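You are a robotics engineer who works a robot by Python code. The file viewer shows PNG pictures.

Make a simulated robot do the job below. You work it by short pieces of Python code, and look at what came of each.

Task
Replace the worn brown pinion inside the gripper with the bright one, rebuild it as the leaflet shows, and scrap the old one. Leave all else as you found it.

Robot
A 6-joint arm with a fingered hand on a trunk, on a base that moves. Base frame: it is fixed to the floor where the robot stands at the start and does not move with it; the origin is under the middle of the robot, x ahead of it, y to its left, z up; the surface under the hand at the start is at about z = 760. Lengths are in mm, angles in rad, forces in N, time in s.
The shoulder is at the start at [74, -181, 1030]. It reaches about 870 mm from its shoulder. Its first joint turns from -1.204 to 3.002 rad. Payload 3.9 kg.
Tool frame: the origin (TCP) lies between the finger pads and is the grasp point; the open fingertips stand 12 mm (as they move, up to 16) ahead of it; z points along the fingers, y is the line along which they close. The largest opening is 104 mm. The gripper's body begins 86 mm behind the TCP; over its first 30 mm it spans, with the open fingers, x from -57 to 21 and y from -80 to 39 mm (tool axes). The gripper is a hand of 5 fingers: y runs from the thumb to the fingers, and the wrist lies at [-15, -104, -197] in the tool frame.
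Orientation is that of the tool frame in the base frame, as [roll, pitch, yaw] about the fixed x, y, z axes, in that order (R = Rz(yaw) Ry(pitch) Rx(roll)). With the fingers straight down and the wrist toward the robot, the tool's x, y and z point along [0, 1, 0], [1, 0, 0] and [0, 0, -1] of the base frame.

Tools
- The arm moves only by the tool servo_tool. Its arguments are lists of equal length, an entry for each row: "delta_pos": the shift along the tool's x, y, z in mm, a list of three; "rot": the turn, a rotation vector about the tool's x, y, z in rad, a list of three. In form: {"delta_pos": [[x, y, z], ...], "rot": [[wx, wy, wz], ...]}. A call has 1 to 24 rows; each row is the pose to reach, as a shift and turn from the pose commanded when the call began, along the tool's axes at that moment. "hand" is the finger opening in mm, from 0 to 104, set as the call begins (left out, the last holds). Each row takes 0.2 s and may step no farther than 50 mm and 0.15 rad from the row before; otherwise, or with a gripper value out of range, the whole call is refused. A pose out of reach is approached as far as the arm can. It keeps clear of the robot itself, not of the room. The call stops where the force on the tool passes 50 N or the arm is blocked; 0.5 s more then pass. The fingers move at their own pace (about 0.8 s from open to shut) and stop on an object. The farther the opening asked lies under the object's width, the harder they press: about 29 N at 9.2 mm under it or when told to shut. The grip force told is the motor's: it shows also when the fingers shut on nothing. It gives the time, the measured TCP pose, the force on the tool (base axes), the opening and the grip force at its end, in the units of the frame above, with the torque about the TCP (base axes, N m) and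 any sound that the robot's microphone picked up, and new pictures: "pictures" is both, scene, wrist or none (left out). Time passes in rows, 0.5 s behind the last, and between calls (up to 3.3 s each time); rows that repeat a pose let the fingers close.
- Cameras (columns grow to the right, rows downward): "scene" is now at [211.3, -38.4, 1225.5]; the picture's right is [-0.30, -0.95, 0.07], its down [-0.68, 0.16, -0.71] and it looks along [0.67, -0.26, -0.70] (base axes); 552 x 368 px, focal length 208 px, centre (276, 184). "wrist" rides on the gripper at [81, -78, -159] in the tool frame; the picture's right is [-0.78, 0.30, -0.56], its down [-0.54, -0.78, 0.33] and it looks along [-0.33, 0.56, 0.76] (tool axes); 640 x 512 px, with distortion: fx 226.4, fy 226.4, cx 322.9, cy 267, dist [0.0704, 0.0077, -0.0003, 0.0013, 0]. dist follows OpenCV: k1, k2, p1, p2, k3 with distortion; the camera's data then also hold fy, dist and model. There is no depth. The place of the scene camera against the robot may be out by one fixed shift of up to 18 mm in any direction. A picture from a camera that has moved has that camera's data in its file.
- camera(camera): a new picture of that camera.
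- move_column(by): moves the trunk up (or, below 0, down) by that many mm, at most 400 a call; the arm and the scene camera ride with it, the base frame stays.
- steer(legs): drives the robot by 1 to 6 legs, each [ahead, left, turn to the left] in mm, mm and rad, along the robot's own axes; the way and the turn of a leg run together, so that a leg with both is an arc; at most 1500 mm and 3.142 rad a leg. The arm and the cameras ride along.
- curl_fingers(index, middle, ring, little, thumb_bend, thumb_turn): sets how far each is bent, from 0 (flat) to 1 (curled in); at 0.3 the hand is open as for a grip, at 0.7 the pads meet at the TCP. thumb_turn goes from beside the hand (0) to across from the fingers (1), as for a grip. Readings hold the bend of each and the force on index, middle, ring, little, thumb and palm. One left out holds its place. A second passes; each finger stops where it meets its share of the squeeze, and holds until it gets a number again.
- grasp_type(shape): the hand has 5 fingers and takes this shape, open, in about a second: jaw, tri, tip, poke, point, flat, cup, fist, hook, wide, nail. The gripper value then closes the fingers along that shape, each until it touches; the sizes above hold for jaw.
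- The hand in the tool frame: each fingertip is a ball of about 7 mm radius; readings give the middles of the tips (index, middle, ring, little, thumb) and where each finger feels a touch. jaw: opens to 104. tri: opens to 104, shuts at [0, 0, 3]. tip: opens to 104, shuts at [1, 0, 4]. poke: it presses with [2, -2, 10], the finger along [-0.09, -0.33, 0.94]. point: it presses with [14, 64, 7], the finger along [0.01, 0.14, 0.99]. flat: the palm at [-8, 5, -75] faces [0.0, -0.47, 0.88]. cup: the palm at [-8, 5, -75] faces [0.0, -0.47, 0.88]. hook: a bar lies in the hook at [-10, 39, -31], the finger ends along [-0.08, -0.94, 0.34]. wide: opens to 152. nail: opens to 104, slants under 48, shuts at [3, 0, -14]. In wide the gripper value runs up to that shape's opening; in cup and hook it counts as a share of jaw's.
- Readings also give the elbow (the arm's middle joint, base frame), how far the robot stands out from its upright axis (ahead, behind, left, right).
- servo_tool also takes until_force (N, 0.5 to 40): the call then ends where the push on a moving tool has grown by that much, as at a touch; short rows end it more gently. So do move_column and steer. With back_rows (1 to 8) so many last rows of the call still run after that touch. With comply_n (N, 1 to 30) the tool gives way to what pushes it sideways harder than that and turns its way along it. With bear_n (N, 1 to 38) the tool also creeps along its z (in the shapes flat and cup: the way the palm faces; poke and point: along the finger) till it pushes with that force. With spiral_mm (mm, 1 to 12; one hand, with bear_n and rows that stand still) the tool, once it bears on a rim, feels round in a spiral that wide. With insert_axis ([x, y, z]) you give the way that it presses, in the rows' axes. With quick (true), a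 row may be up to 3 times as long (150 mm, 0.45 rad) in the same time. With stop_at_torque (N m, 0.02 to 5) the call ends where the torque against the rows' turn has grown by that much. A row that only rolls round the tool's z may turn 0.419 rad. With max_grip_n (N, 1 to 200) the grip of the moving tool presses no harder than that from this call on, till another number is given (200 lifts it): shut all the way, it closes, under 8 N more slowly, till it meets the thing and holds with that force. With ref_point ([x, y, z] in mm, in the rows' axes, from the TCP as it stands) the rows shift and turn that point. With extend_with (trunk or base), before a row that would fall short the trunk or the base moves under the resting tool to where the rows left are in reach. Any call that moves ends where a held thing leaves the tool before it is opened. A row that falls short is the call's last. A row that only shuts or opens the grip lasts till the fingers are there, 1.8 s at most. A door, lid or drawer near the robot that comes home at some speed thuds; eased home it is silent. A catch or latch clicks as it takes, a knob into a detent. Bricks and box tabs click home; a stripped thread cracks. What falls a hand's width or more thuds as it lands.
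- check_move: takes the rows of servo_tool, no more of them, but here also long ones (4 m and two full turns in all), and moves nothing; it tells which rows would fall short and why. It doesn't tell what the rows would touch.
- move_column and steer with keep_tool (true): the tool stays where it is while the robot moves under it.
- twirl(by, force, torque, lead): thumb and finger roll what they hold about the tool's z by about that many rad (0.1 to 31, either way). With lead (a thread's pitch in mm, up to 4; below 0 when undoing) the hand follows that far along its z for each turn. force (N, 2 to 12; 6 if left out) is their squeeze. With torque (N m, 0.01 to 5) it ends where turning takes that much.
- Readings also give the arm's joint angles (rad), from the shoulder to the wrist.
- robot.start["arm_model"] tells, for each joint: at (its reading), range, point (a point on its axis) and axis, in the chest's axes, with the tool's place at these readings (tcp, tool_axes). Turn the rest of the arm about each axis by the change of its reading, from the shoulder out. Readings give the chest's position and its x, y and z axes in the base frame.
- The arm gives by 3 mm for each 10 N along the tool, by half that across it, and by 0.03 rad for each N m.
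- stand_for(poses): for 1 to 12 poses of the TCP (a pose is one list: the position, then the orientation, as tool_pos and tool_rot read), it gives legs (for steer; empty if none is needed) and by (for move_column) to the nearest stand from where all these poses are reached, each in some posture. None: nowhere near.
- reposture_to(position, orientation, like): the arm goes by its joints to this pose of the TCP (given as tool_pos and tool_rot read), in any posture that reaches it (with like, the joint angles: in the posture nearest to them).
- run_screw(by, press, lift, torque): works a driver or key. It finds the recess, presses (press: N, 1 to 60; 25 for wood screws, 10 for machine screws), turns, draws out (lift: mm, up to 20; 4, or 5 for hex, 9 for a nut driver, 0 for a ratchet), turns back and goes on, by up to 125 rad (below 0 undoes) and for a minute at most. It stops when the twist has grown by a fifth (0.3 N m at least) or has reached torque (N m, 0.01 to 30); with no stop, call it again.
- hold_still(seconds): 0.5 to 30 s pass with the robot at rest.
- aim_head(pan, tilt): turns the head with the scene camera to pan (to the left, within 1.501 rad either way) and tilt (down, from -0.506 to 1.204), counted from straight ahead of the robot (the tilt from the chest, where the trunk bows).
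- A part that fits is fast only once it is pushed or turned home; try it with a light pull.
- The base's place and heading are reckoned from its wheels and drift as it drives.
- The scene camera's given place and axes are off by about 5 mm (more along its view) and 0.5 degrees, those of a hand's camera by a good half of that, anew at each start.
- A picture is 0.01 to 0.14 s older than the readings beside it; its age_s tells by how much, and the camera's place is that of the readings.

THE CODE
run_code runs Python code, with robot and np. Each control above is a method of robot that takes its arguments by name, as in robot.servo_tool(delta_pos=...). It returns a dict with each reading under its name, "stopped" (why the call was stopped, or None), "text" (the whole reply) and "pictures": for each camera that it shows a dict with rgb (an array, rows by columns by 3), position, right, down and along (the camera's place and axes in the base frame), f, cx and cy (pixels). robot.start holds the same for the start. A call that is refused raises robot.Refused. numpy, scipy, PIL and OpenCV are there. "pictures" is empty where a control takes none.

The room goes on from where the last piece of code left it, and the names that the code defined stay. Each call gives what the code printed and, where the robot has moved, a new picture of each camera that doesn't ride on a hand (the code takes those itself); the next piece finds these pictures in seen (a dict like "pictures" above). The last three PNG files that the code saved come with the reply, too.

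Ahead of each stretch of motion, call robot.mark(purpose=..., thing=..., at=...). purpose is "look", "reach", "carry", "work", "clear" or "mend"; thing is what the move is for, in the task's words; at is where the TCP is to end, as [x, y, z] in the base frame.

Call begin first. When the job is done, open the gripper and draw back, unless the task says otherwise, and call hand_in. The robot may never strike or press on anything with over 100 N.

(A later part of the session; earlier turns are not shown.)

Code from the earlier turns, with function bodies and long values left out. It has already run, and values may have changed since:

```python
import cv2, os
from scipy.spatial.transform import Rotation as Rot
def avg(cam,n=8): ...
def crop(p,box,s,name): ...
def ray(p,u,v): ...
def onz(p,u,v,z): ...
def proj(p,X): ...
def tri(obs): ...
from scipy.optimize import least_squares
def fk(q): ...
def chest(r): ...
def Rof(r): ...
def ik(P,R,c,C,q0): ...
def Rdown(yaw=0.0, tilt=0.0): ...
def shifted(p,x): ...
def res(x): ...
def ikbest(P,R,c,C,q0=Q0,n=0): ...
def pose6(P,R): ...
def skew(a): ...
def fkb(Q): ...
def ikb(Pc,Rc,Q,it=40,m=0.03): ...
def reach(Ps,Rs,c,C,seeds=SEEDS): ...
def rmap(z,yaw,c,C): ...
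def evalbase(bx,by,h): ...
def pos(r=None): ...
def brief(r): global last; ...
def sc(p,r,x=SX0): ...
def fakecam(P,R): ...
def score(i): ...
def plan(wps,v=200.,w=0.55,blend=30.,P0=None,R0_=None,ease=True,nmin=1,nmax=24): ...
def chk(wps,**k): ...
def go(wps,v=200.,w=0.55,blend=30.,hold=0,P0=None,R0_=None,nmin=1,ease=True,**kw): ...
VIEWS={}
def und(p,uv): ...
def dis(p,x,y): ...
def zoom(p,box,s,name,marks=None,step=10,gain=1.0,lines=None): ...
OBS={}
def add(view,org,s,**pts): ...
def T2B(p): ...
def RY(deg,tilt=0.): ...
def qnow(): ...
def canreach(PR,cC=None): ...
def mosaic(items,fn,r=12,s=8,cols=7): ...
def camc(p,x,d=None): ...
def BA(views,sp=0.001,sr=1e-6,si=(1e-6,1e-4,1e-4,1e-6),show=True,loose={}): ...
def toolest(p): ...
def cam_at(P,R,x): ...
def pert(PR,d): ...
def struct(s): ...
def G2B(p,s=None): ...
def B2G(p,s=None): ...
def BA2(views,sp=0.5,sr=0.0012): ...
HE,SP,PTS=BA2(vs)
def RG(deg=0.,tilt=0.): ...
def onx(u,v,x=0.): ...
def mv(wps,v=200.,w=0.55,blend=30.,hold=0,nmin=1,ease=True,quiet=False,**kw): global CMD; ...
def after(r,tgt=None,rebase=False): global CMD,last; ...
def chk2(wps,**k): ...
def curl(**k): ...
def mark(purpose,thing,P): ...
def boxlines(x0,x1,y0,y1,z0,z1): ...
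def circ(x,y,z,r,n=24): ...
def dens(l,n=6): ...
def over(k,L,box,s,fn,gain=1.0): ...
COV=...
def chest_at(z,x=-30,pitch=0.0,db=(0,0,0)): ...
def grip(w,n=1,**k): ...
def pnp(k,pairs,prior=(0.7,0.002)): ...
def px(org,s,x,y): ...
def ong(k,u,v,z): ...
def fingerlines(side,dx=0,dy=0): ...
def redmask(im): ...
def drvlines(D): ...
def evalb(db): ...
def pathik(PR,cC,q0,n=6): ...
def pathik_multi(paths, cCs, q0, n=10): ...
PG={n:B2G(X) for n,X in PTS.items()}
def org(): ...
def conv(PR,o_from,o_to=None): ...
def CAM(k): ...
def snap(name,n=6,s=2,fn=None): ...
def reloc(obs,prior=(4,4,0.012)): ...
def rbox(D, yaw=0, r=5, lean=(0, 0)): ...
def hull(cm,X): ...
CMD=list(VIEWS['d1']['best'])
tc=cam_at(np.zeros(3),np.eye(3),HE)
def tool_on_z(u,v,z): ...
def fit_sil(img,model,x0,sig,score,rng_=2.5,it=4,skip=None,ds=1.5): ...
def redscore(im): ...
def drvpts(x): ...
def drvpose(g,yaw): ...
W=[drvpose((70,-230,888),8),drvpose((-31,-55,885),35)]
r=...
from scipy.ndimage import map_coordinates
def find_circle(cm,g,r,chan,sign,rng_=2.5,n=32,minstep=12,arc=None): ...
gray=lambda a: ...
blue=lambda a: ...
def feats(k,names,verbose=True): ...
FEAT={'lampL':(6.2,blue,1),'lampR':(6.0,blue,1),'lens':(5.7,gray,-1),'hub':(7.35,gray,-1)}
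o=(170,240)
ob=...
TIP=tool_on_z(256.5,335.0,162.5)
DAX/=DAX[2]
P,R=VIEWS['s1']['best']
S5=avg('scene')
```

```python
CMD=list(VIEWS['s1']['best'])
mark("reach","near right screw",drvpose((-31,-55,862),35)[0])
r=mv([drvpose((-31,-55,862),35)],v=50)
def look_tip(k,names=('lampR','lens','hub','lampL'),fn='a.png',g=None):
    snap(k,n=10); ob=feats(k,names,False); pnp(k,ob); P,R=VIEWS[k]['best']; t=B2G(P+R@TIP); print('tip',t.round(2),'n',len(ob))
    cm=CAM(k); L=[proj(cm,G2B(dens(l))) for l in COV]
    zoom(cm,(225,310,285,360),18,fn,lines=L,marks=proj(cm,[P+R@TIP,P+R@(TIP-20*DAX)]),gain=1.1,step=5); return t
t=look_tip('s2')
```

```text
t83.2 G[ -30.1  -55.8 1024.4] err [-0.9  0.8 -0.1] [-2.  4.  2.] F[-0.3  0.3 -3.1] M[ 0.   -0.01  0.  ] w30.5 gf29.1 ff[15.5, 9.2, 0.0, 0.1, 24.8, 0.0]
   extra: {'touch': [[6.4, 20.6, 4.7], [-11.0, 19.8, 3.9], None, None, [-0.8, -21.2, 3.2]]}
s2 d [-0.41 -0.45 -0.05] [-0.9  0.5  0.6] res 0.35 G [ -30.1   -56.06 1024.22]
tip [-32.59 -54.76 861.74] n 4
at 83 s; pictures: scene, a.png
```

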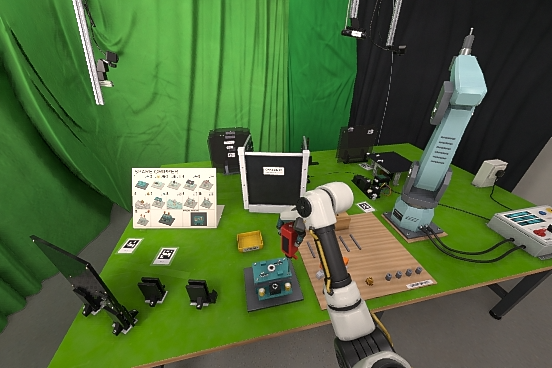

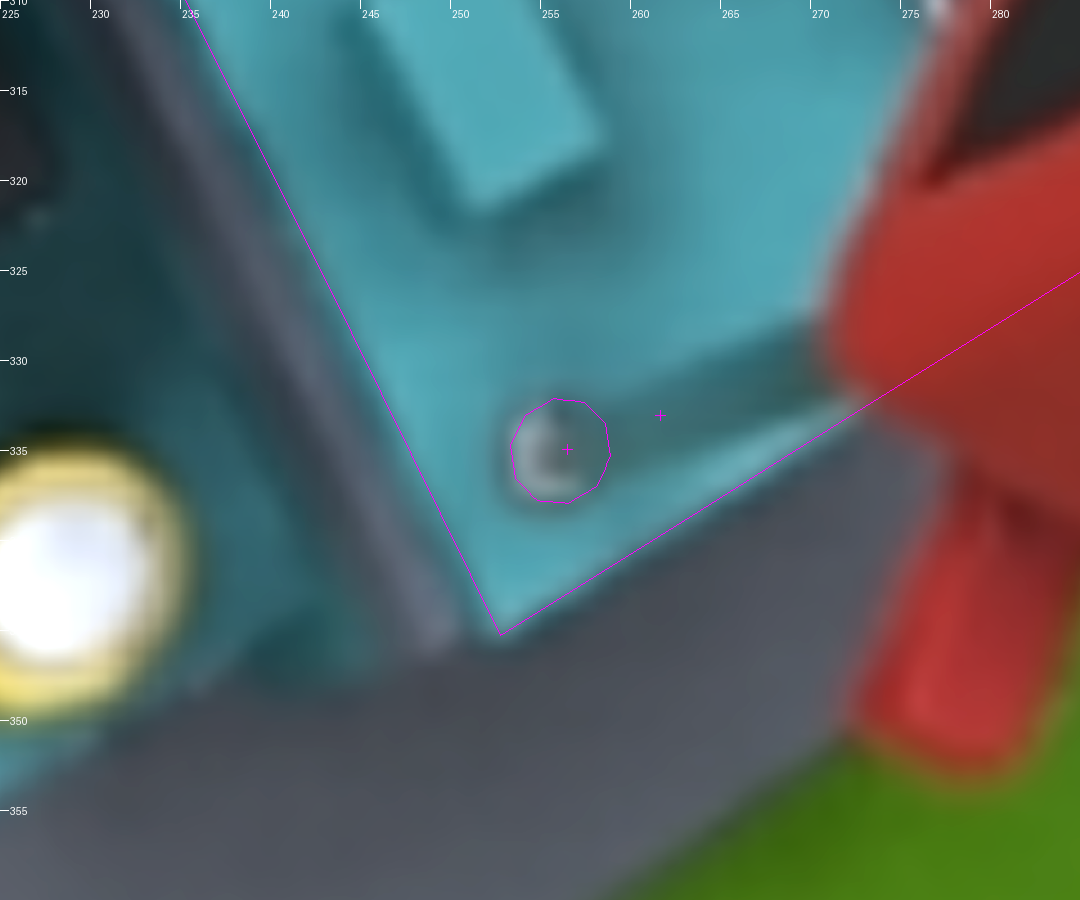

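```python
def shiftG(d,v=25,**k): return mv([(CMD[0]+Rot.from_euler('z',SP['psi']).as_matrix()@np.array(d,float),CMD[1])],v=v,**k)
TIP=tool_on_z(256.0,335.2,162.5)
P,R=VIEWS['s2']['best']; t=B2G(P+R@TIP); print(t)
shiftG((-31-t[0],-55-t[1],0))
mark("work","near right screw",CMD[0])
r=robot.run_screw(by=-125,press=12); print(r['text']); after(r)
t=look_tip('s3')
```

```text
[-33.31099758 -54.64491167 861.73948529]
t83.7 G[ -26.8  -57.  1024.4] err [ 0.1  0.  -0.1] [-2.  4.  2.] F[-0.2 -1.4 -4.2] M[-0.03  0.    0.  ] w30.5 gf29.0 ff[15.5, 9.4, 0.0, 0.1, 24.7, 0.0]
   extra: {'touch': [[6.5, 21.7, 4.5], [-11.0, 20.9, 2.9], None, None, [-0.7, -21.4, 2.9]]}
Traceback (most recent call last):
  File "code71", line 7, in <module>
    r=robot.run_screw(by=-125,press=12); print(r['text']); after(r)
Refused: null is not a number from 0 to 20
at 84 s; pictures: scene
```

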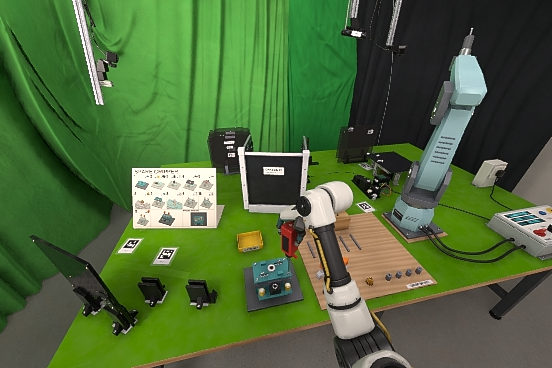

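```python
try:
    r=robot.run_screw(by=-125,press=12,lift=4)
except robot.Refused as e:
    print('refused',e); r=robot.run_screw(by=-125,press=12,lift=4,torque=2.0)
print(r['text']); after(r)
t=look_tip('s3')
```

```text
time_s: 106.0
tool_pos: [713.1, -121.1, 1016.2]
tool_rot: [3.119, 0.0, 1.992]
force: [-1.0, -0.7, -5.8]
moment: [-0.03, 0.12, 0.16]
grip_width: 28.1
grasp_force: 28.8
shape: jaw
bend: [0.57, 0.53, 0.62, 0.62, 0.58, 1.0]
finger forces: [15.9, 10.9, 0.1, 0.1, 27.5, 0.0]
fingertips: [[6.5, 23.1, 5.1], [-10.3, 27.8, 5.7], [-26.0, 16.8, 0.1], [-42.6, 18.3, -12.2], [-7.8, -25.8, 2.3]]
touch: [[6.0, 19.1, 3.8], [-12.0, 24.4, 6.1], -, -, [-7.1, -20.9, 2.1]]
joint angles: [0.468, 0.195, 0.0, 1.937, 0.515, -1.756, -0.291]
elbow: [376.4, -110.4, 1023.4]
trunk travel left (down, up): [-403.0, 54.0]
robot x, y, heading: [218.2, 152.6, -0.102]
stands out: [580.0, 321.0, 286.0, 338.0]
chest position: [193.0, 152.2, 1300.8]
chest axes: [[0.995, -0.0996, -0.0104], [0.0996, 0.995, 0.0027], [0.0101, -0.0037, 0.9999]]
head pan, tilt: [-0.312, 0.539]
turned: 0.0
stopped: it comes no further out
t106.0 G[ -26.7  -56.7 1016.2] F[-0.8 -0.9 -5.8] M[-0.05  0.11  0.16] w28.1 gf28.8 ff[15.9, 10.9, 0.1, 0.1, 27.5, 0.0]  STOPPED: it comes no further out
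   extra: {'touch': [[6.0, 19.1, 3.8], [-12.0, 24.4, 6.1], None, None, [-7.1, -20.9, 2.1]], 'turned': 0.0}
s3 d [-0.96 -0.09 -0.09] [-0.5  1.2  1.4] res 0.35 G [ -28.1   -56.98 1016.  ]
tip [-27.73 -55.62 853.48] n 4
at 106 s; pictures: scene, a.png
```

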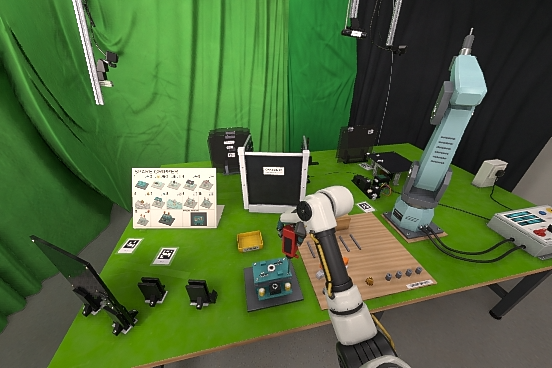

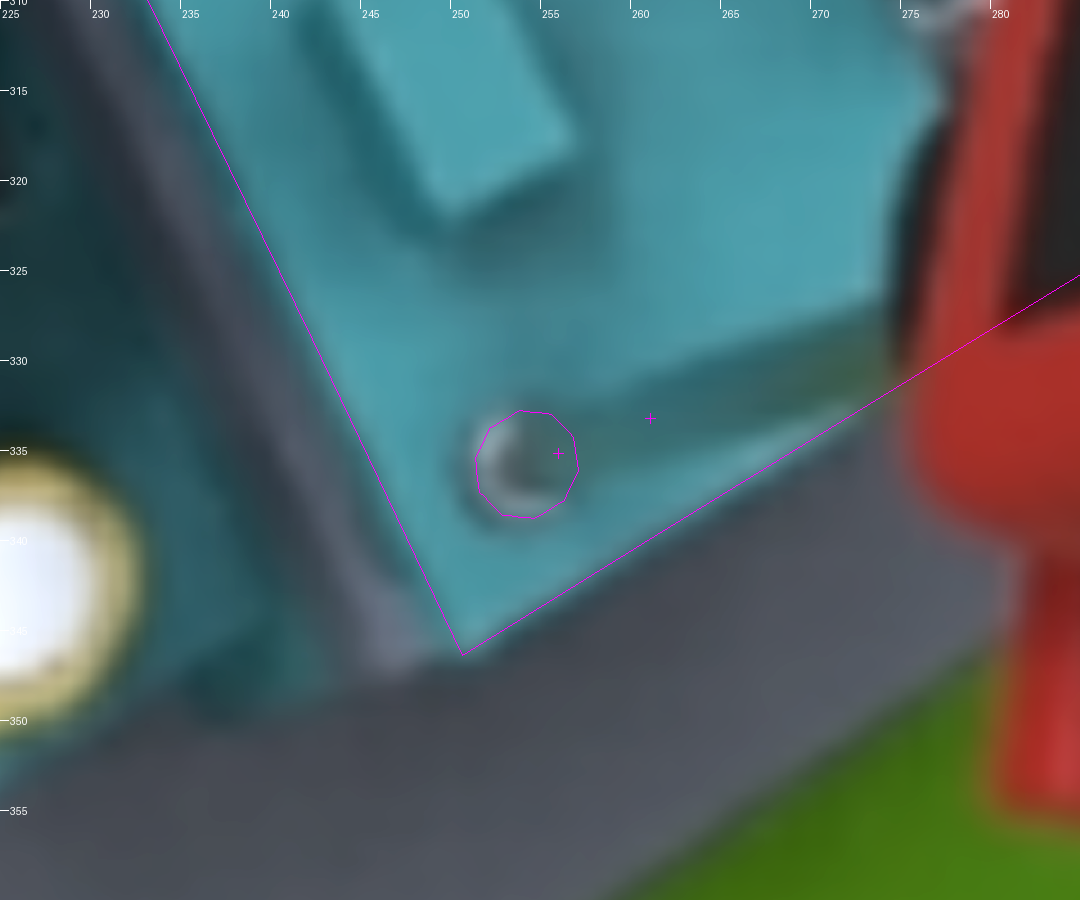

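```python
mark("mend","electric driver",CMD[0]+[0,0,30])
r=mv([(CMD[0]+[0,0,30],CMD[1])],v=40); print(r['fingertips'])
p=snap('s4',n=10); zoom(p,(220,250,400,380),7,'a.png',gain=1.2,marks=proj(tc,TIP))
```

```text
t107.4 G[ -28.4  -56.9 1047.2] err [-1.7 -0.1  1. ] [ 0. -6. -3.] F[-0.  -0.3 -3. ] M[-0.01  0.04 -0.03] w27.6 gf28.5 ff[16.3, 10.5, 0.1, 0.1, 26.9, 0.0]
   extra: {'touch': [[5.9, 20.1, 4.6], [-12.2, 23.0, 5.5], None, None, [-5.9, -20.7, 1.9]]}
[[6.3, 23.9, 5.1], [-11.4, 27.1, 5.8], [-26.0, 16.8, 0.1], [-42.6, 18.3, -12.2], [-5.3, -25.1, 1.9]]
at 107 s; pictures: scene, a.png
```

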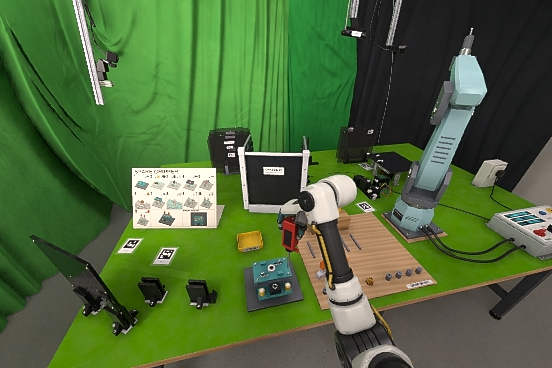

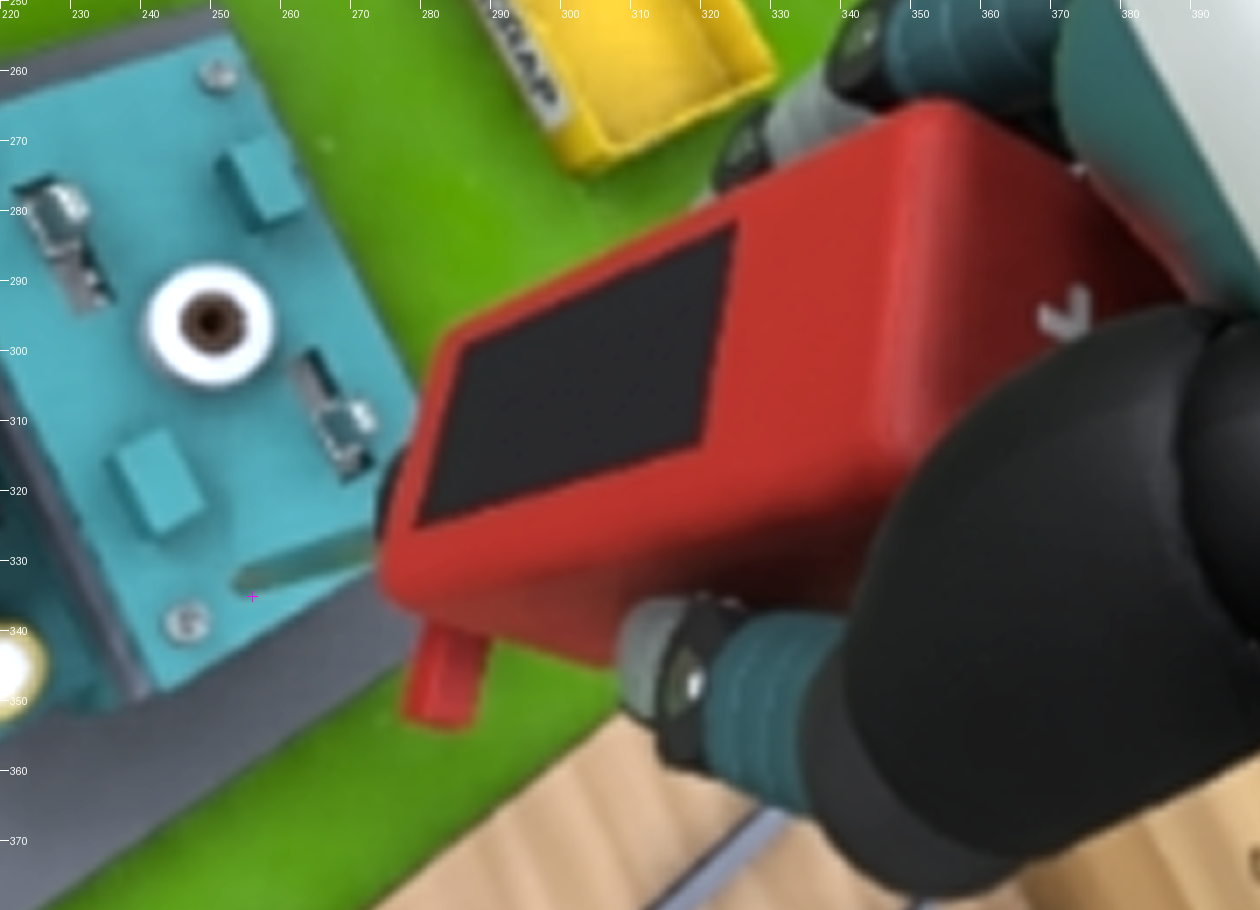

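```python
def drvR(lx,ly,yaw):
    ax=np.array([lx,ly,1.]); ax/=np.linalg.norm(ax); return Rot.align_vectors([ax],[[0,0,1]])[0].as_matrix()@Rot.from_euler('z',yaw).as_matrix()
def patch_corners(p,seed=None):
    """corners of the black rubber patch on the driver, by line fits"""
    a=p['rgb'].astype(float); red=a[...,0]-(a[...,1]+a[...,2])/2
    m=((red<25)&(a.max(2)<90)).astype(np.uint8); m[:255]=0; m[:,:255]=0; m[:,345:]=0; m[345:]=0
    n,lab,st,cen=cv2.connectedComponentsWithStats(cv2.erode(m,np.ones((3,3),np.uint8)),connectivity=4)
    seed=seed or (298,302); i=lab[seed[1],seed[0]]; assert i>0
    cnt=cv2.findContours((lab==i).astype(np.uint8),cv2.RETR_EXTERNAL,cv2.CHAIN_APPROX_NONE)[0][0]
    for eps in np.arange(1.5,8,0.25):
        q=cv2.approxPolyDP(cv2.convexHull(cnt),eps,True)[:,0].astype(float)
        if len(q)==4: break
    c0=q.mean(0); q=q[np.argsort(np.arctan2(*(q-c0).T[::-1]))]; q=np.roll(q,-np.argmax(q[:,0]-q[:,1]),0); Ls=[]
    for j in range(4):
        A,B=q[j],q[(j+1)%4]; t=(B-A)/np.linalg.norm(B-A); nn=np.array([t[1],-t[0]]); nn*=np.sign(nn@(A-c0))
        Pp=A+np.linspace(.1,.9,20)[:,None]*(B-A); s=np.arange(-1.5,4.01,.125); Q=Pp[:,None]+s[None,:,None]*nn
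        V=map_coordinates(a[...,0],[Q[...,1],Q[...,0]],order=3); g=V[:,8:]-V[:,:-8]; E=Pp+s[4:-4][g.argmax(1)][:,None]*nn
        vx,vy,x0,y0=cv2.fitLine(E.astype(np.float32),cv2.DIST_HUBER,0.3,.01,.01)[:,0]; Ls.append(np.cross([x0,y0,1],[x0+vx,y0+vy,1]))
    out=[np.cross(Ls[j-1],Ls[j]) for j in range(4)]; return np.array([o_[:2]/o_[2] for o_ in out])
c4=patch_corners(VIEWS['d4']); print(c4.round(2)); print(patch_corners(VIEWS['s1']).round(2)); c5=patch_corners(VIEWS['s4']); print(c5.round(2))
# driver frame: origin at the tip, z toward the tip
T0=tool_on_z(256.0,335.2,162.5); top=tool_on_z(366.0,294.0,-57.0); ax=(T0-top); LD=np.linalg.norm(ax); R_d=drvR(ax[0]/ax[2],ax[1]/ax[2],0.0)
PC=[]
for u,v in c4:
    o_,d=ray(tc,u,v); o_=R_d.T@(o_-T0); d=R_d.T@d; PC.append(o_+d*(20.3-o_[0])/d[0])
PC=np.array(PC); print(top,LD,PC.round(1))
```

```text
[[323.33 276.1 ]
 [311.67 305.01]
 [275.72 320.61]
 [286.98 296.89]]
[[322.31 276.3 ]
 [311.65 304.87]
 [276.11 320.46]
 [286.88 297.19]]
[[325.61 281.04]
 [320.04 313.65]
 [278.45 325.97]
 [286.47 299.23]]
[  4.05955488  -0.25140216 -57.        ] 219.53490450224677 [[  20.3   13.6 -189.8]
 [  20.3  -11.6 -187.9]
 [  20.3  -11.6 -123.4]
 [  20.3   13.8 -125. ]]
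at 107 s; pictures: none, as the robot has not moved
```

```python
PCm=np.array([[20.3,12.7,-189],[20.3,-12.7,-189],[20.3,-12.7,-124],[20.3,12.7,-124.]])
def fit_driver(k,tippx,z0=162.5,sz=1.0,apply=True):
    global TIP,DAX,DYAW
    cs=patch_corners(VIEWS[k]); tp=np.array(VIEWS[k]['tips']); mid=(tp[4]+(tp[0]+tp[1])/2)/2
    def f(x):
        Rd=drvR(*x[3:6]); m=Rd.T@(mid-x[:3])
        o_=[(proj(tc,PCm@Rd.T+x[:3])-cs).ravel()/0.45,[(x[2]-z0)/sz,m[1]/0.8]]
        if tippx is not None: o_.append((proj(tc,x[:3])[0]-tippx)/0.3)
        return np.concatenate(o_)
    s=least_squares(f,[0,0,z0,0,0,0],x_scale=[1,1,1,.01,.01,.01]); x=s.x
    print('driver tip',x[:3].round(1),'lean',x[3:5].round(3),'yaw',round(np.degrees(x[5]),1),'res',np.abs(s.fun).max().round(1),'tip px',proj(tc,x[:3])[0].round(1))
    if apply: TIP=x[:3]; DAX=np.array([x[3],x[4],1.]); DYAW=np.degrees(x[5])
    return x
fit_driver('s1',(256.0,335.2)); fit_driver('s1',None); fit_driver('s4',None); fit_driver('s4',(253.7,333.1))
HOLE=(237.5,-292.0)
yh=DYAW
W=[drvpose((0,-120,895),25),drvpose((HOLE[0]-150,HOLE[1]-13,862),yh)]
print(yh,chk2(W))
```

```text
driver tip [  0.7  -2.3 162.6] lean [-0.017 -0.013] yaw 0.9 res 1.2 tip px [256.2 335.1]
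driver tip [ -0.6  -0.6 162.2] lean [-0.025 -0.003] yaw 0.4 res 0.4 tip px [257.7 334.3]
driver tip [  5.   -1.1 161.4] lean [ 0.032 -0.005] yaw -9.2 res 1.2 tip px [254.2 332.8]
driver tip [  5.3  -1.6 161.6] lean [ 0.034 -0.009] yaw -9.0 res 1.4 tip px [253.8 333.1]
-9.006744169497336 True
at 107 s; pictures: scene
```

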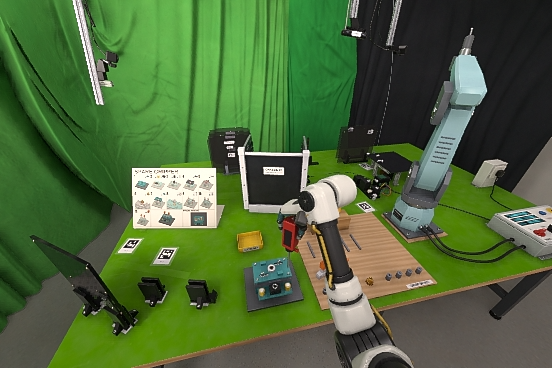

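```python
mark("mend","electric driver",drvpose((*HOLE,862),yh)[0])
W=[drvpose((20,-160,890),20),drvpose((HOLE[0]-149,HOLE[1]-15,858),yh)]
mv(W,v=190)
r=after(robot.steer(legs=[[150,0,0]])); print(r['robot x, y, heading'])
p=snap('d5',n=10); fit_driver('d5',None,z0=161.6,apply=False)
cm=CAM('d5'); zoom(cm,(215,300,295,370),14,'a.png',marks=np.vstack([proj(tc,TIP),proj(cm,G2B((*HOLE,837.8)))]),step=5)
```

```text
t109.8 G[  88.8 -306.3 1021.4] err [0.  0.5 1.7] [1. 1. 2.] F[-0.1 -0.4 -4.5] M[0.05 0.03 0.  ] w27.9 gf29.2 ff[15.3, 11.6, 0.0, 0.0, 26.9, 0.1]
   extra: {'touch': [[5.7, 20.0, 4.6], [-12.4, 22.3, 6.1], None, None, [-6.9, -21.3, 2.1]]}
t112.2 G[ 237.2 -291.5 1021.3] F[-1.3 -0.4 -3.2] M[ 0.   -0.05  0.01] w27.1 gf29.0 ff[15.1, 11.7, 0.1, 0.1, 26.6, 0.1]
   extra: {'touch': [[5.3, 20.1, 4.2], [-12.1, 23.8, 5.8], None, None, [-7.5, -19.4, 2.2]]}
[369.4, 136.6, -0.1]
driver tip [  2.3  -2.7 160.7] lean [ 0.02  -0.015] yaw -11.6 res 1.0 tip px [255.5 334.7]
at 112 s; pictures: scene, a.png
```

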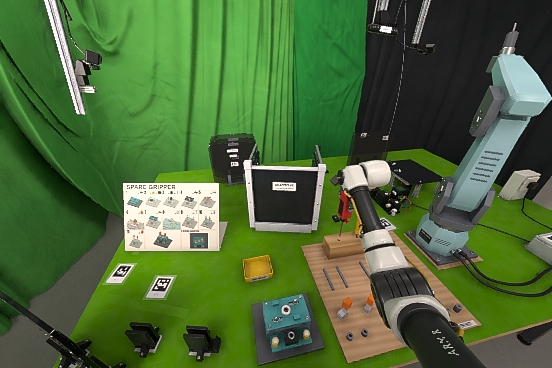

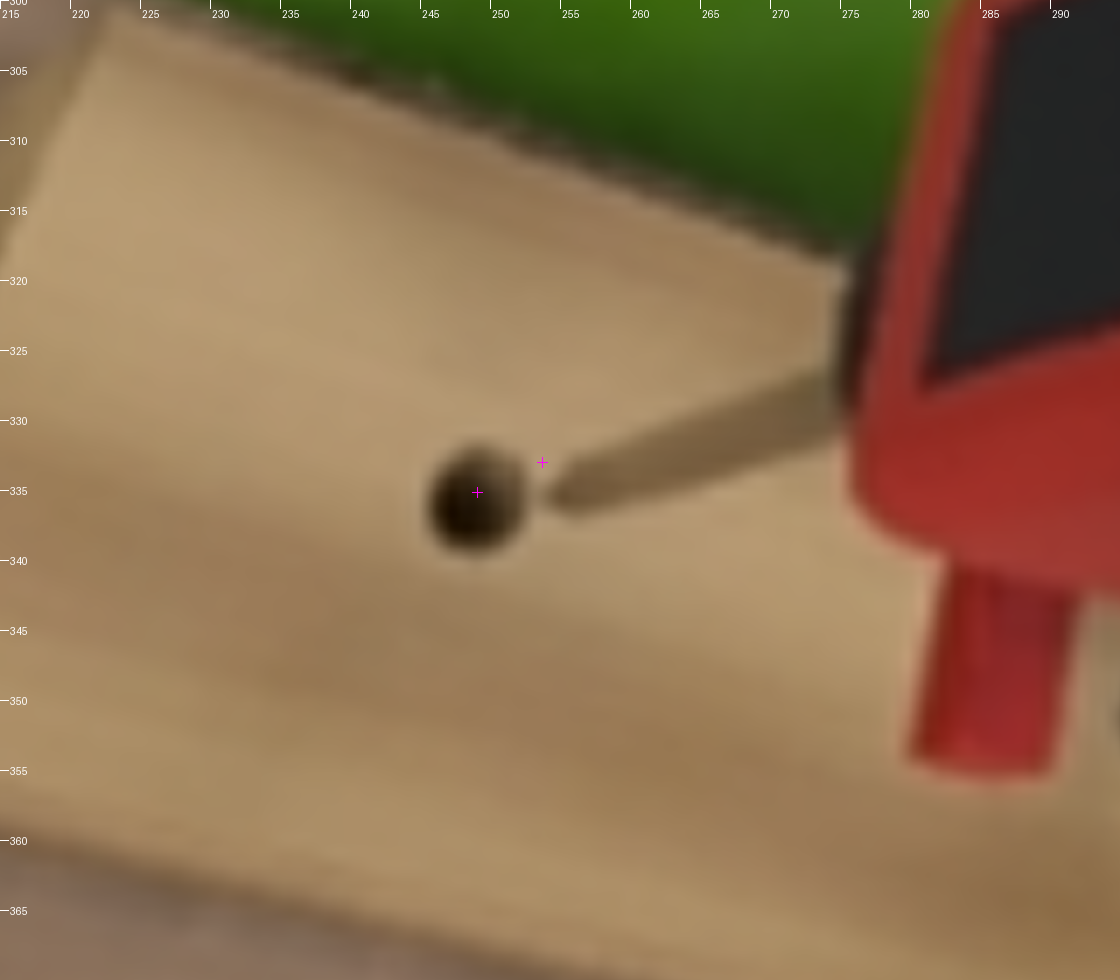

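```python
fit_driver('d5',(254.6,335.3),z0=161.6)
h=ong('d5',249.1,335.6,837.8); P,R=toolest(VIEWS['d5']); print('hole',h.round(1),'tip',B2G(P+R@TIP).round(1))
CMD=[P,R]; HOLE=tuple(h[:2]); yh=DYAW
r=mv([drvpose((*HOLE,846),yh),drvpose((*HOLE,828),yh)],v=25,blend=3,until_force=4)
if not r['stopped']:
    r=mv([drvpose((*HOLE,786),yh)],v=70)
    r=mv([drvpose((*HOLE,768),yh)],v=20,until_force=3.5)
p=snap('d6'); zoom(p,(220,220,420,400),6,'a.png',gain=1.2)
```

```text
driver tip [  2.9  -3.7 161. ] lean [ 0.024 -0.021] yaw -11.3 res 1.1 tip px [254.7 335.2]
hole [ 237.  -292.2  837.8] tip [ 235.1 -292.4  860.8]
t114.1 G[ 237.6 -291.1  989. ] err [-0.   0.3 -0. ] [2. 3. 1.] F[ 0.1  0.5 -2.6] M[-0.   -0.03 -0.03] w27.1 gf29.3 ff[15.0, 11.8, 0.0, 0.1, 26.7, 0.0]
   extra: {'touch': [[6.1, 19.9, 4.0], [-12.2, 23.5, 5.2], None, None, [-7.5, -20.8, 2.5]]}
t116.1 G[ 236.5 -292.7  946.3] err [-1.1 -1.3 -0.7] [2. 3. 1.] F[ 0.2 -0.1 -2.9] M[0.02 0.01 0.02] w27.1 gf29.3 ff[15.0, 11.7, 0.1, 0.0, 26.7, 0.0]
   extra: {'touch': [[6.2, 19.6, 3.9], [-12.1, 24.4, 5.8], None, None, [-7.1, -19.5, 1.6]]}
t117.8 G[ 238.3 -291.7  935.6] err [ 0.7 -0.2  6.6] [3. 5. 2.] F[-0.5  0.2 -1.2] M[ 0.01 -0.01 -0.01] w27.8 gf29.0 ff[15.5, 11.3, 0.1, 0.0, 27.0, 0.1]  STOPPED: stopped in row 6: the force on the tool changed by as much as was asked; the commanded pose now lies on the row's line, as far along as the tool got
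   extra: {'touch': [[6.8, 20.0, 4.2], [-12.5, 23.1, 5.9], None, None, [-7.3, -20.0, 1.7]], 'stopped in row 6': "the force on the tool changed by as much as was asked; the commanded pose now lies on the row's line, as far along as the tool got"}
at 118 s; pictures: scene, a.png
```

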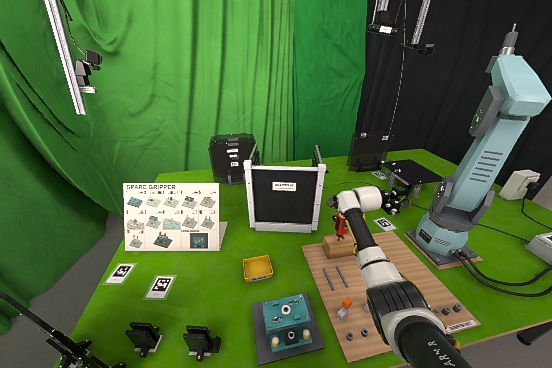

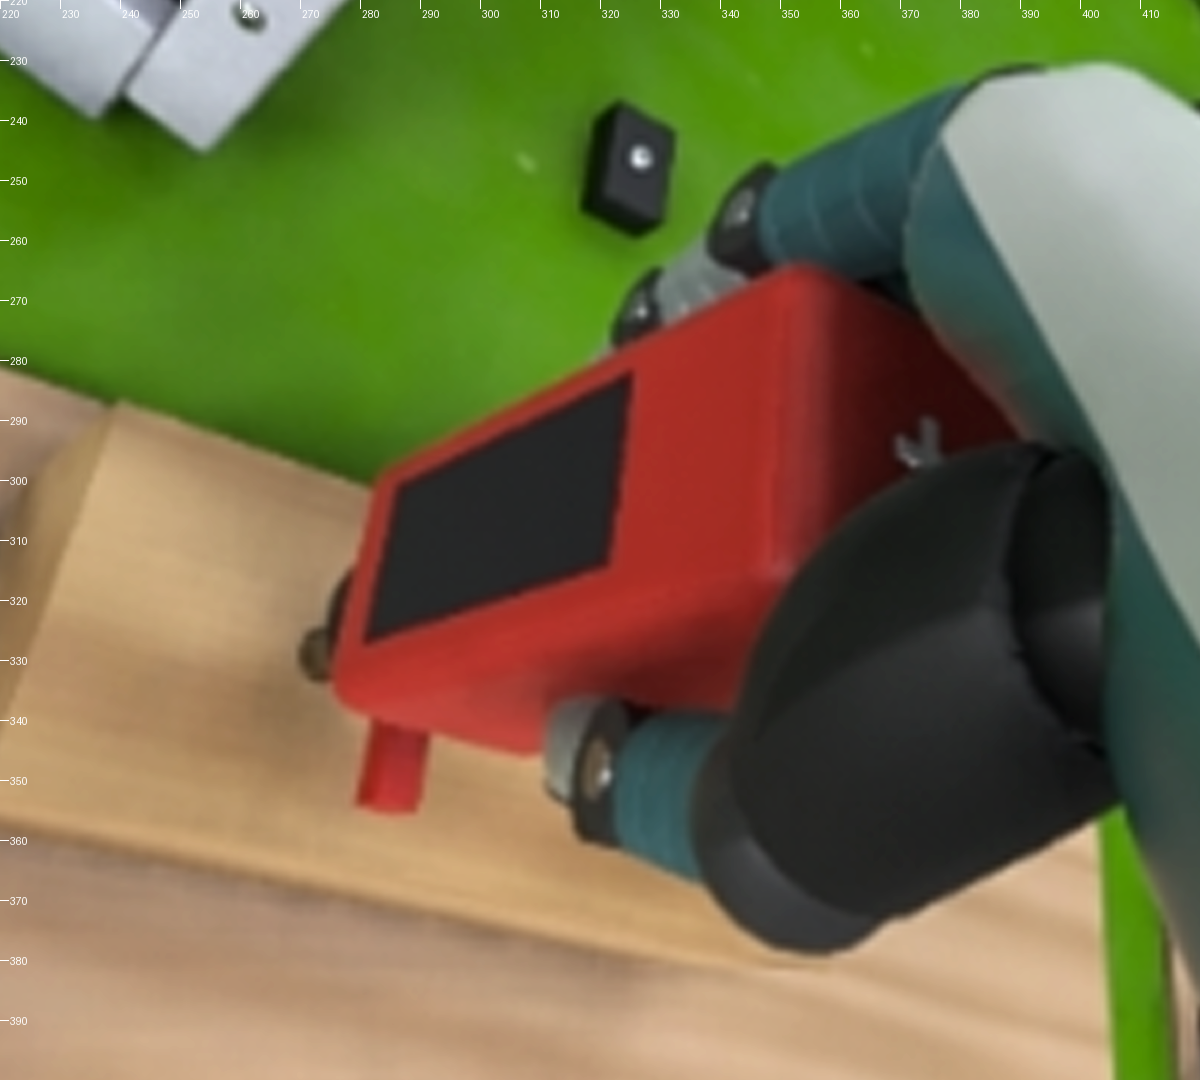

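```python
mark("clear","electric driver",CMD[0]+[0,0,78])
CMD=[G2B((237.6,-291.5,935.8)),drvpose((*HOLE,775),yh)[1]]
grip(76)
p=snap('d7'); x=fit_driver('d7',None,z0=161.5,apply=False) if False else None
IT=np.array([5.8,57.8,3.3])
def tippose(g,yaw=0,tilt=30,it=IT): R=RG(yaw,tilt); return G2B(g)-R@it,R
print(RG(0,30)[:,2], B2G(tippose((190,-292,877))[0]))
zoom(p,(220,220,420,400),6,'a.png',gain=1.2)
```

```text
t119.2 G[ 238.  -291.   935.3] err [ 0.4  0.5 -0.5] [2. 3. 1.] F[0.4 0.9 0. ] M[-0.02 -0.02 -0.01] w76.7 gf0.0 ff[0.0, 0.0, 0.0, 0.0, 0.1, 0.1]
   extra: {'mean force': [0.13, -0.11, -0.37]}
   tips [6.2, 44.7, 3.7] [-11.2, 45.6, 4.8] [-1.3, -46.1, 3.2]
[-0.49017087  0.09865354 -0.8660254 ] [ 141.59373166 -297.8         908.75788383]
at 119 s; pictures: scene, a.png
```

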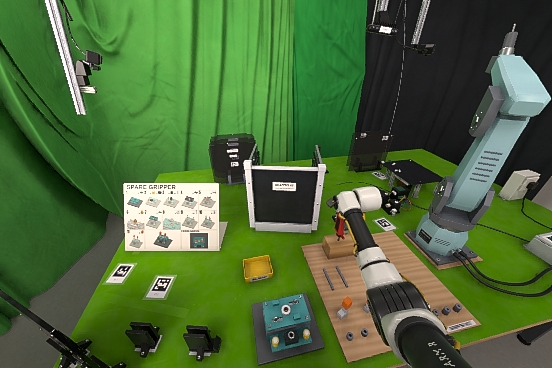

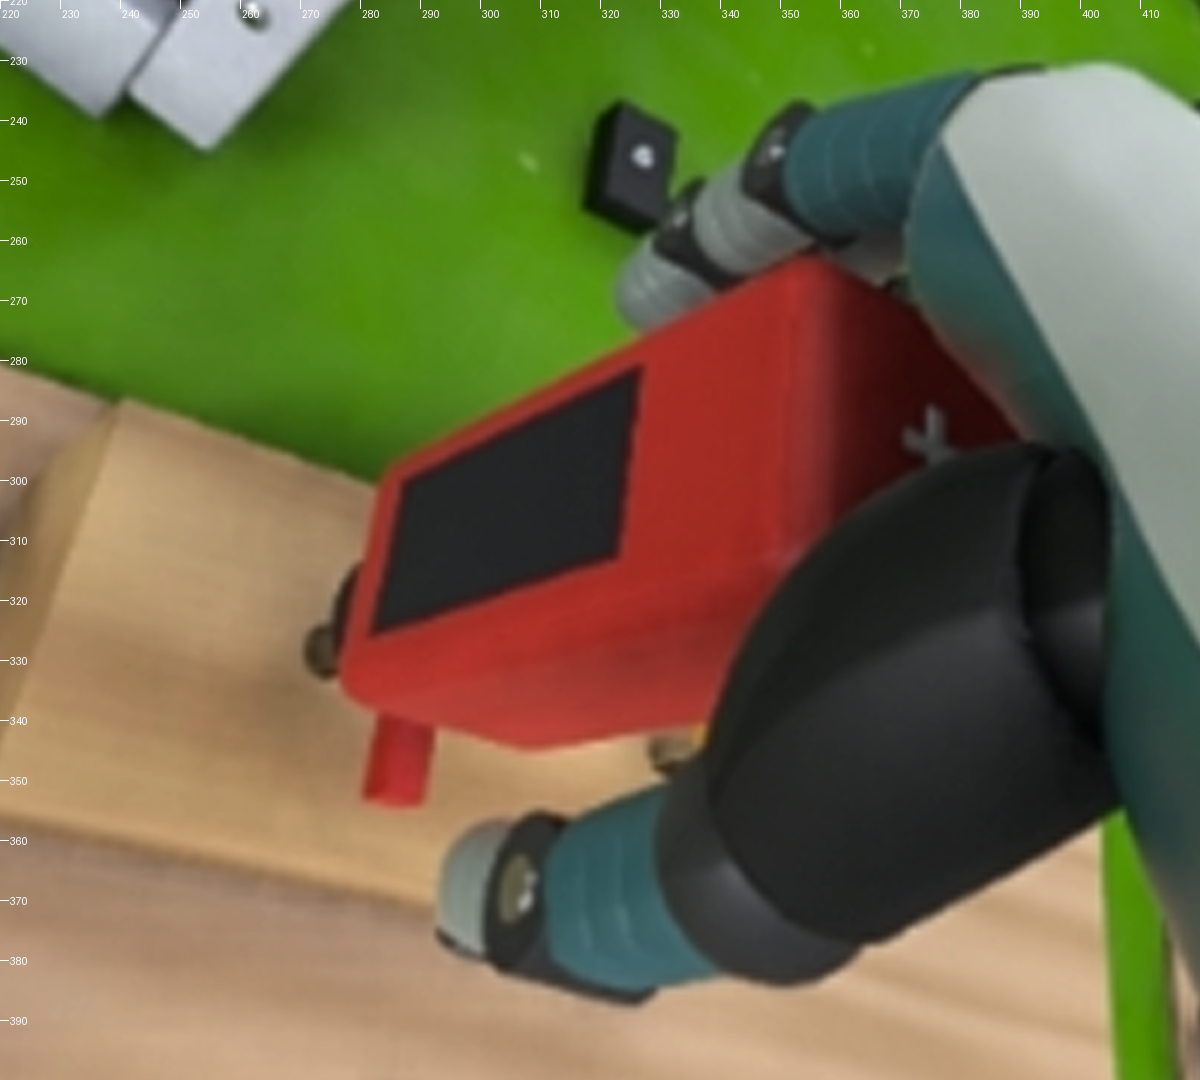

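```python
print('bar end',ong('d7',285.8,352.6,877).round(1),ong('d3',276.8,350.5,877).round(1))
ob=[(CAM('d7'),285.8,352.6),(CAM('d1'),265.2,336.6)]+[(CAM(k),*uv) for k,uv in OBS['dbar'].items()]
X,e=tri(ob); print(B2G(X).round(1),e)
Pp=tippose((178,-292,876),0,-30)
mark("reach","driver's direction bar",Pp[0])
W=[(G2B((238,-292,1020)),RG(-6)),(G2B((135,-296,1025)),RG(0,-8)),(Pp[0]+[0,0,45],Pp[1]),Pp]
if chk2(W):
    r=mv(W,v=170,blend=14,hand=104); print(r['fingertips'],r['joint angles'],r['elbow'])
    p=snap('b1',fn='b.png'); cm=CAM('b1'); zoom(cm,(280,190,420,310),9,'a.png',gain=1.2,step=5,marks=proj(cm,G2B([(199,-292,877),(218,-292,885),(238,-292,838)])))
```

```text
bar end [ 208.5 -292.2  877. ] [ 207.7 -293.   877. ]
[ 208.4 -292.6  876.4] [0.25, 0.62, 1.87, 1.08, 1.38]
t122.8 G[ 125.7 -298.9  849.5] err [-0.6 -1.1 -0.5] [-1. -2.  3.] F[0.5 0.3 0. ] M[-0.02 -0.01  0.01] w95.1 gf0.0 ff[0.1, 0.0, 0.0, 0.0, 0.1, 0.1]
[[6.2, 57.9, 3.2], [-11.4, 59.5, 4.9], [-27.3, 60.2, 1.0], [-42.6, 57.2, -19.2], [0.2, -59.7, 1.0]] [-0.089, 0.639, 0.0, 1.484, 0.457, -0.237, 0.197] [346.1, -237.7, 1032.3]
at 123 s; pictures: scene, b.png, a.png
```

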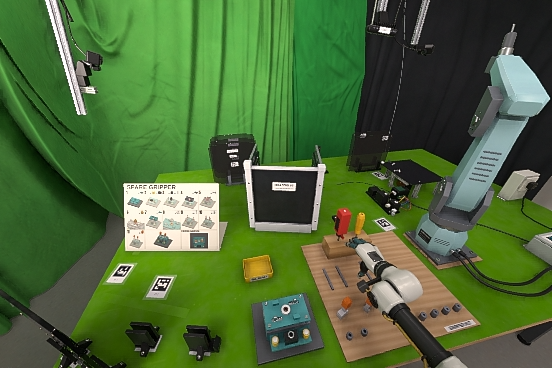

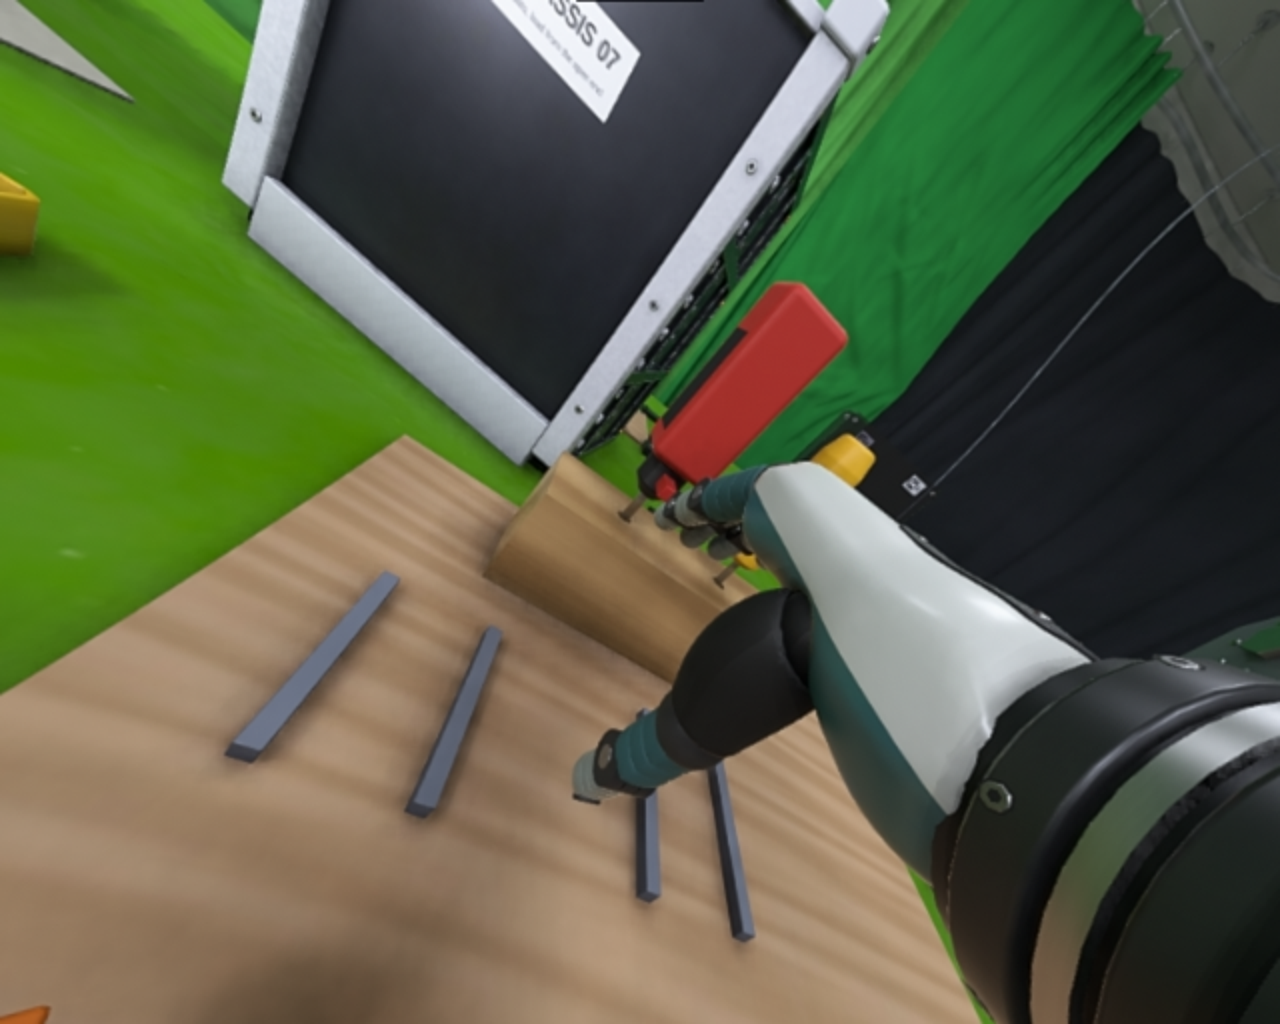

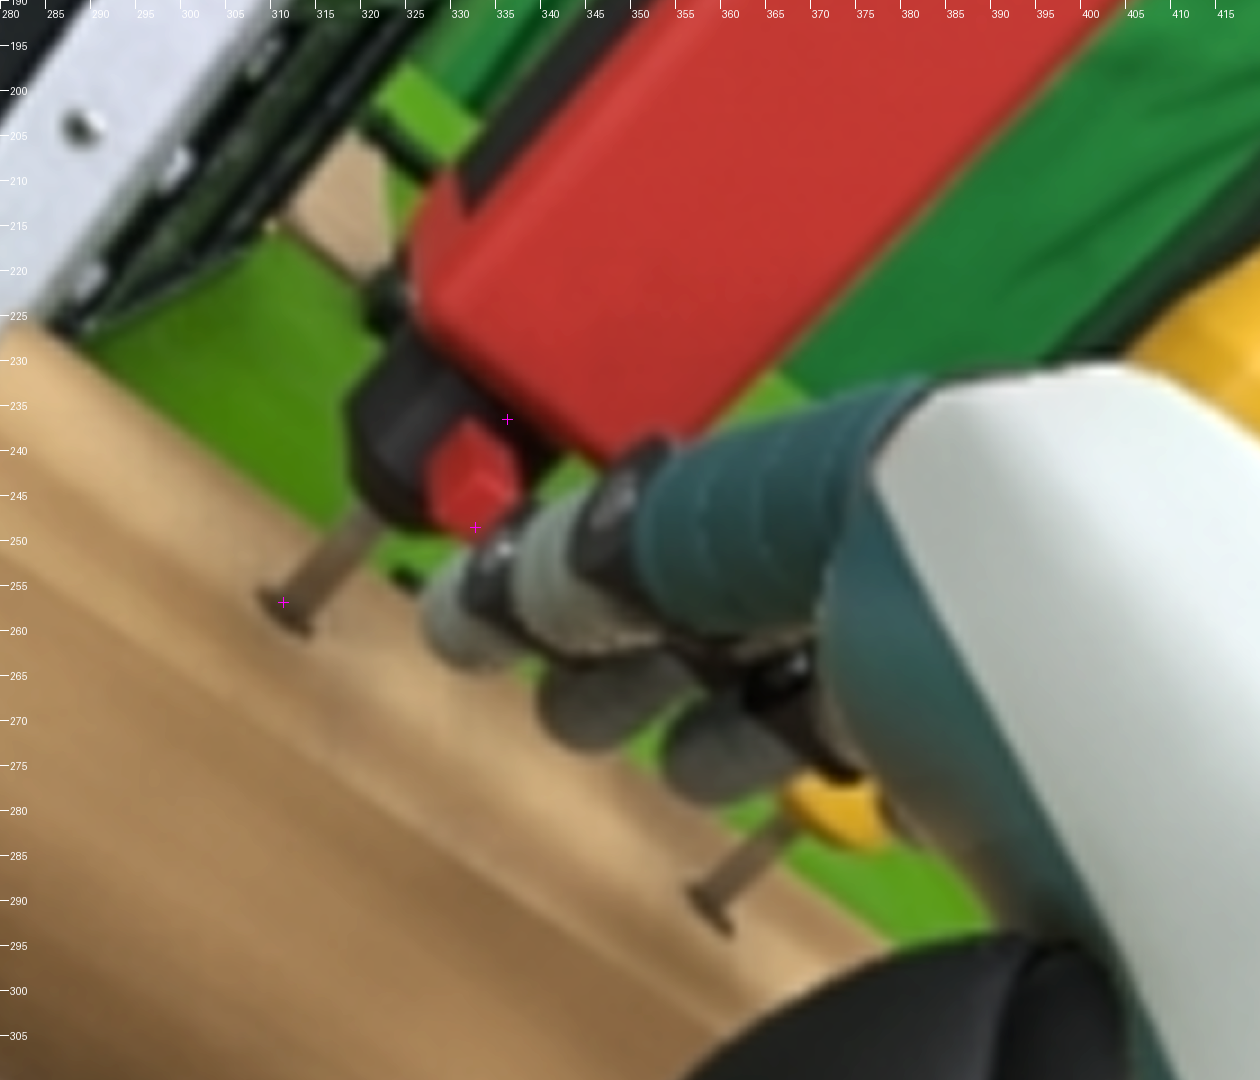

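```python
X,e=tri([(CAM('d7'),285.8,352.6),(CAM('b1'),333.4,245.7)]); g=B2G(X); print(g.round(1),e)
P,R=toolest(VIEWS['b1']); IT=np.array(last['fingertips'][0]); print('index now',B2G(P+R@IT).round(1)); CMD=[P,R]
g=B2G(onx_g) if False else g
o_,d=ray(CAM('b1'),333.4,245.7); og=B2G(o_); dg=B2G(o_+d)-og; g=og+dg*(208.4-og[0])/dg[0]; print(g.round(1))
mark("work","driver's direction bar",tippose((214,g[1],g[2]-0.5),0,-30,IT)[0])
r=mv([tippose((193,g[1],g[2]-0.5),0,-30,IT),tippose((217,g[1],g[2]-0.5),0,-30,IT)],v=20,blend=3,until_force=9); print(r['fingertips'][:2], B2G(pos()+Rof(last)@np.array(r['fingertips'][0])).round(1))
p=snap('b2'); zoom(p,(280,190,420,310),9,'a.png',gain=1.2,step=5)
```

```text
[ 208.4 -292.9  877. ] [0.6, 0.6]
index now [ 177.3 -292.   875.5]
[ 208.4 -293.5  877.2]
t126.2 G[ 164.9 -298.1  852.4] err [-0.3  1.6  1.9] [ 2.  1. -3.] F[-2.9 -0.1  1. ] M[-0.03 -0.13  0.06] w96.3 gf0.0 ff[2.9, 0.0, 0.0, 0.0, 0.0, 0.0]
   extra: {'touch': [[9.7, 64.7, 6.4], None, None, None, None], 'heard': 'click'}
[[6.2, 57.9, 3.2], [-11.4, 59.5, 4.9]] [ 216.7 -292.1  878.5]
at 127 s; pictures: scene, a.png
```

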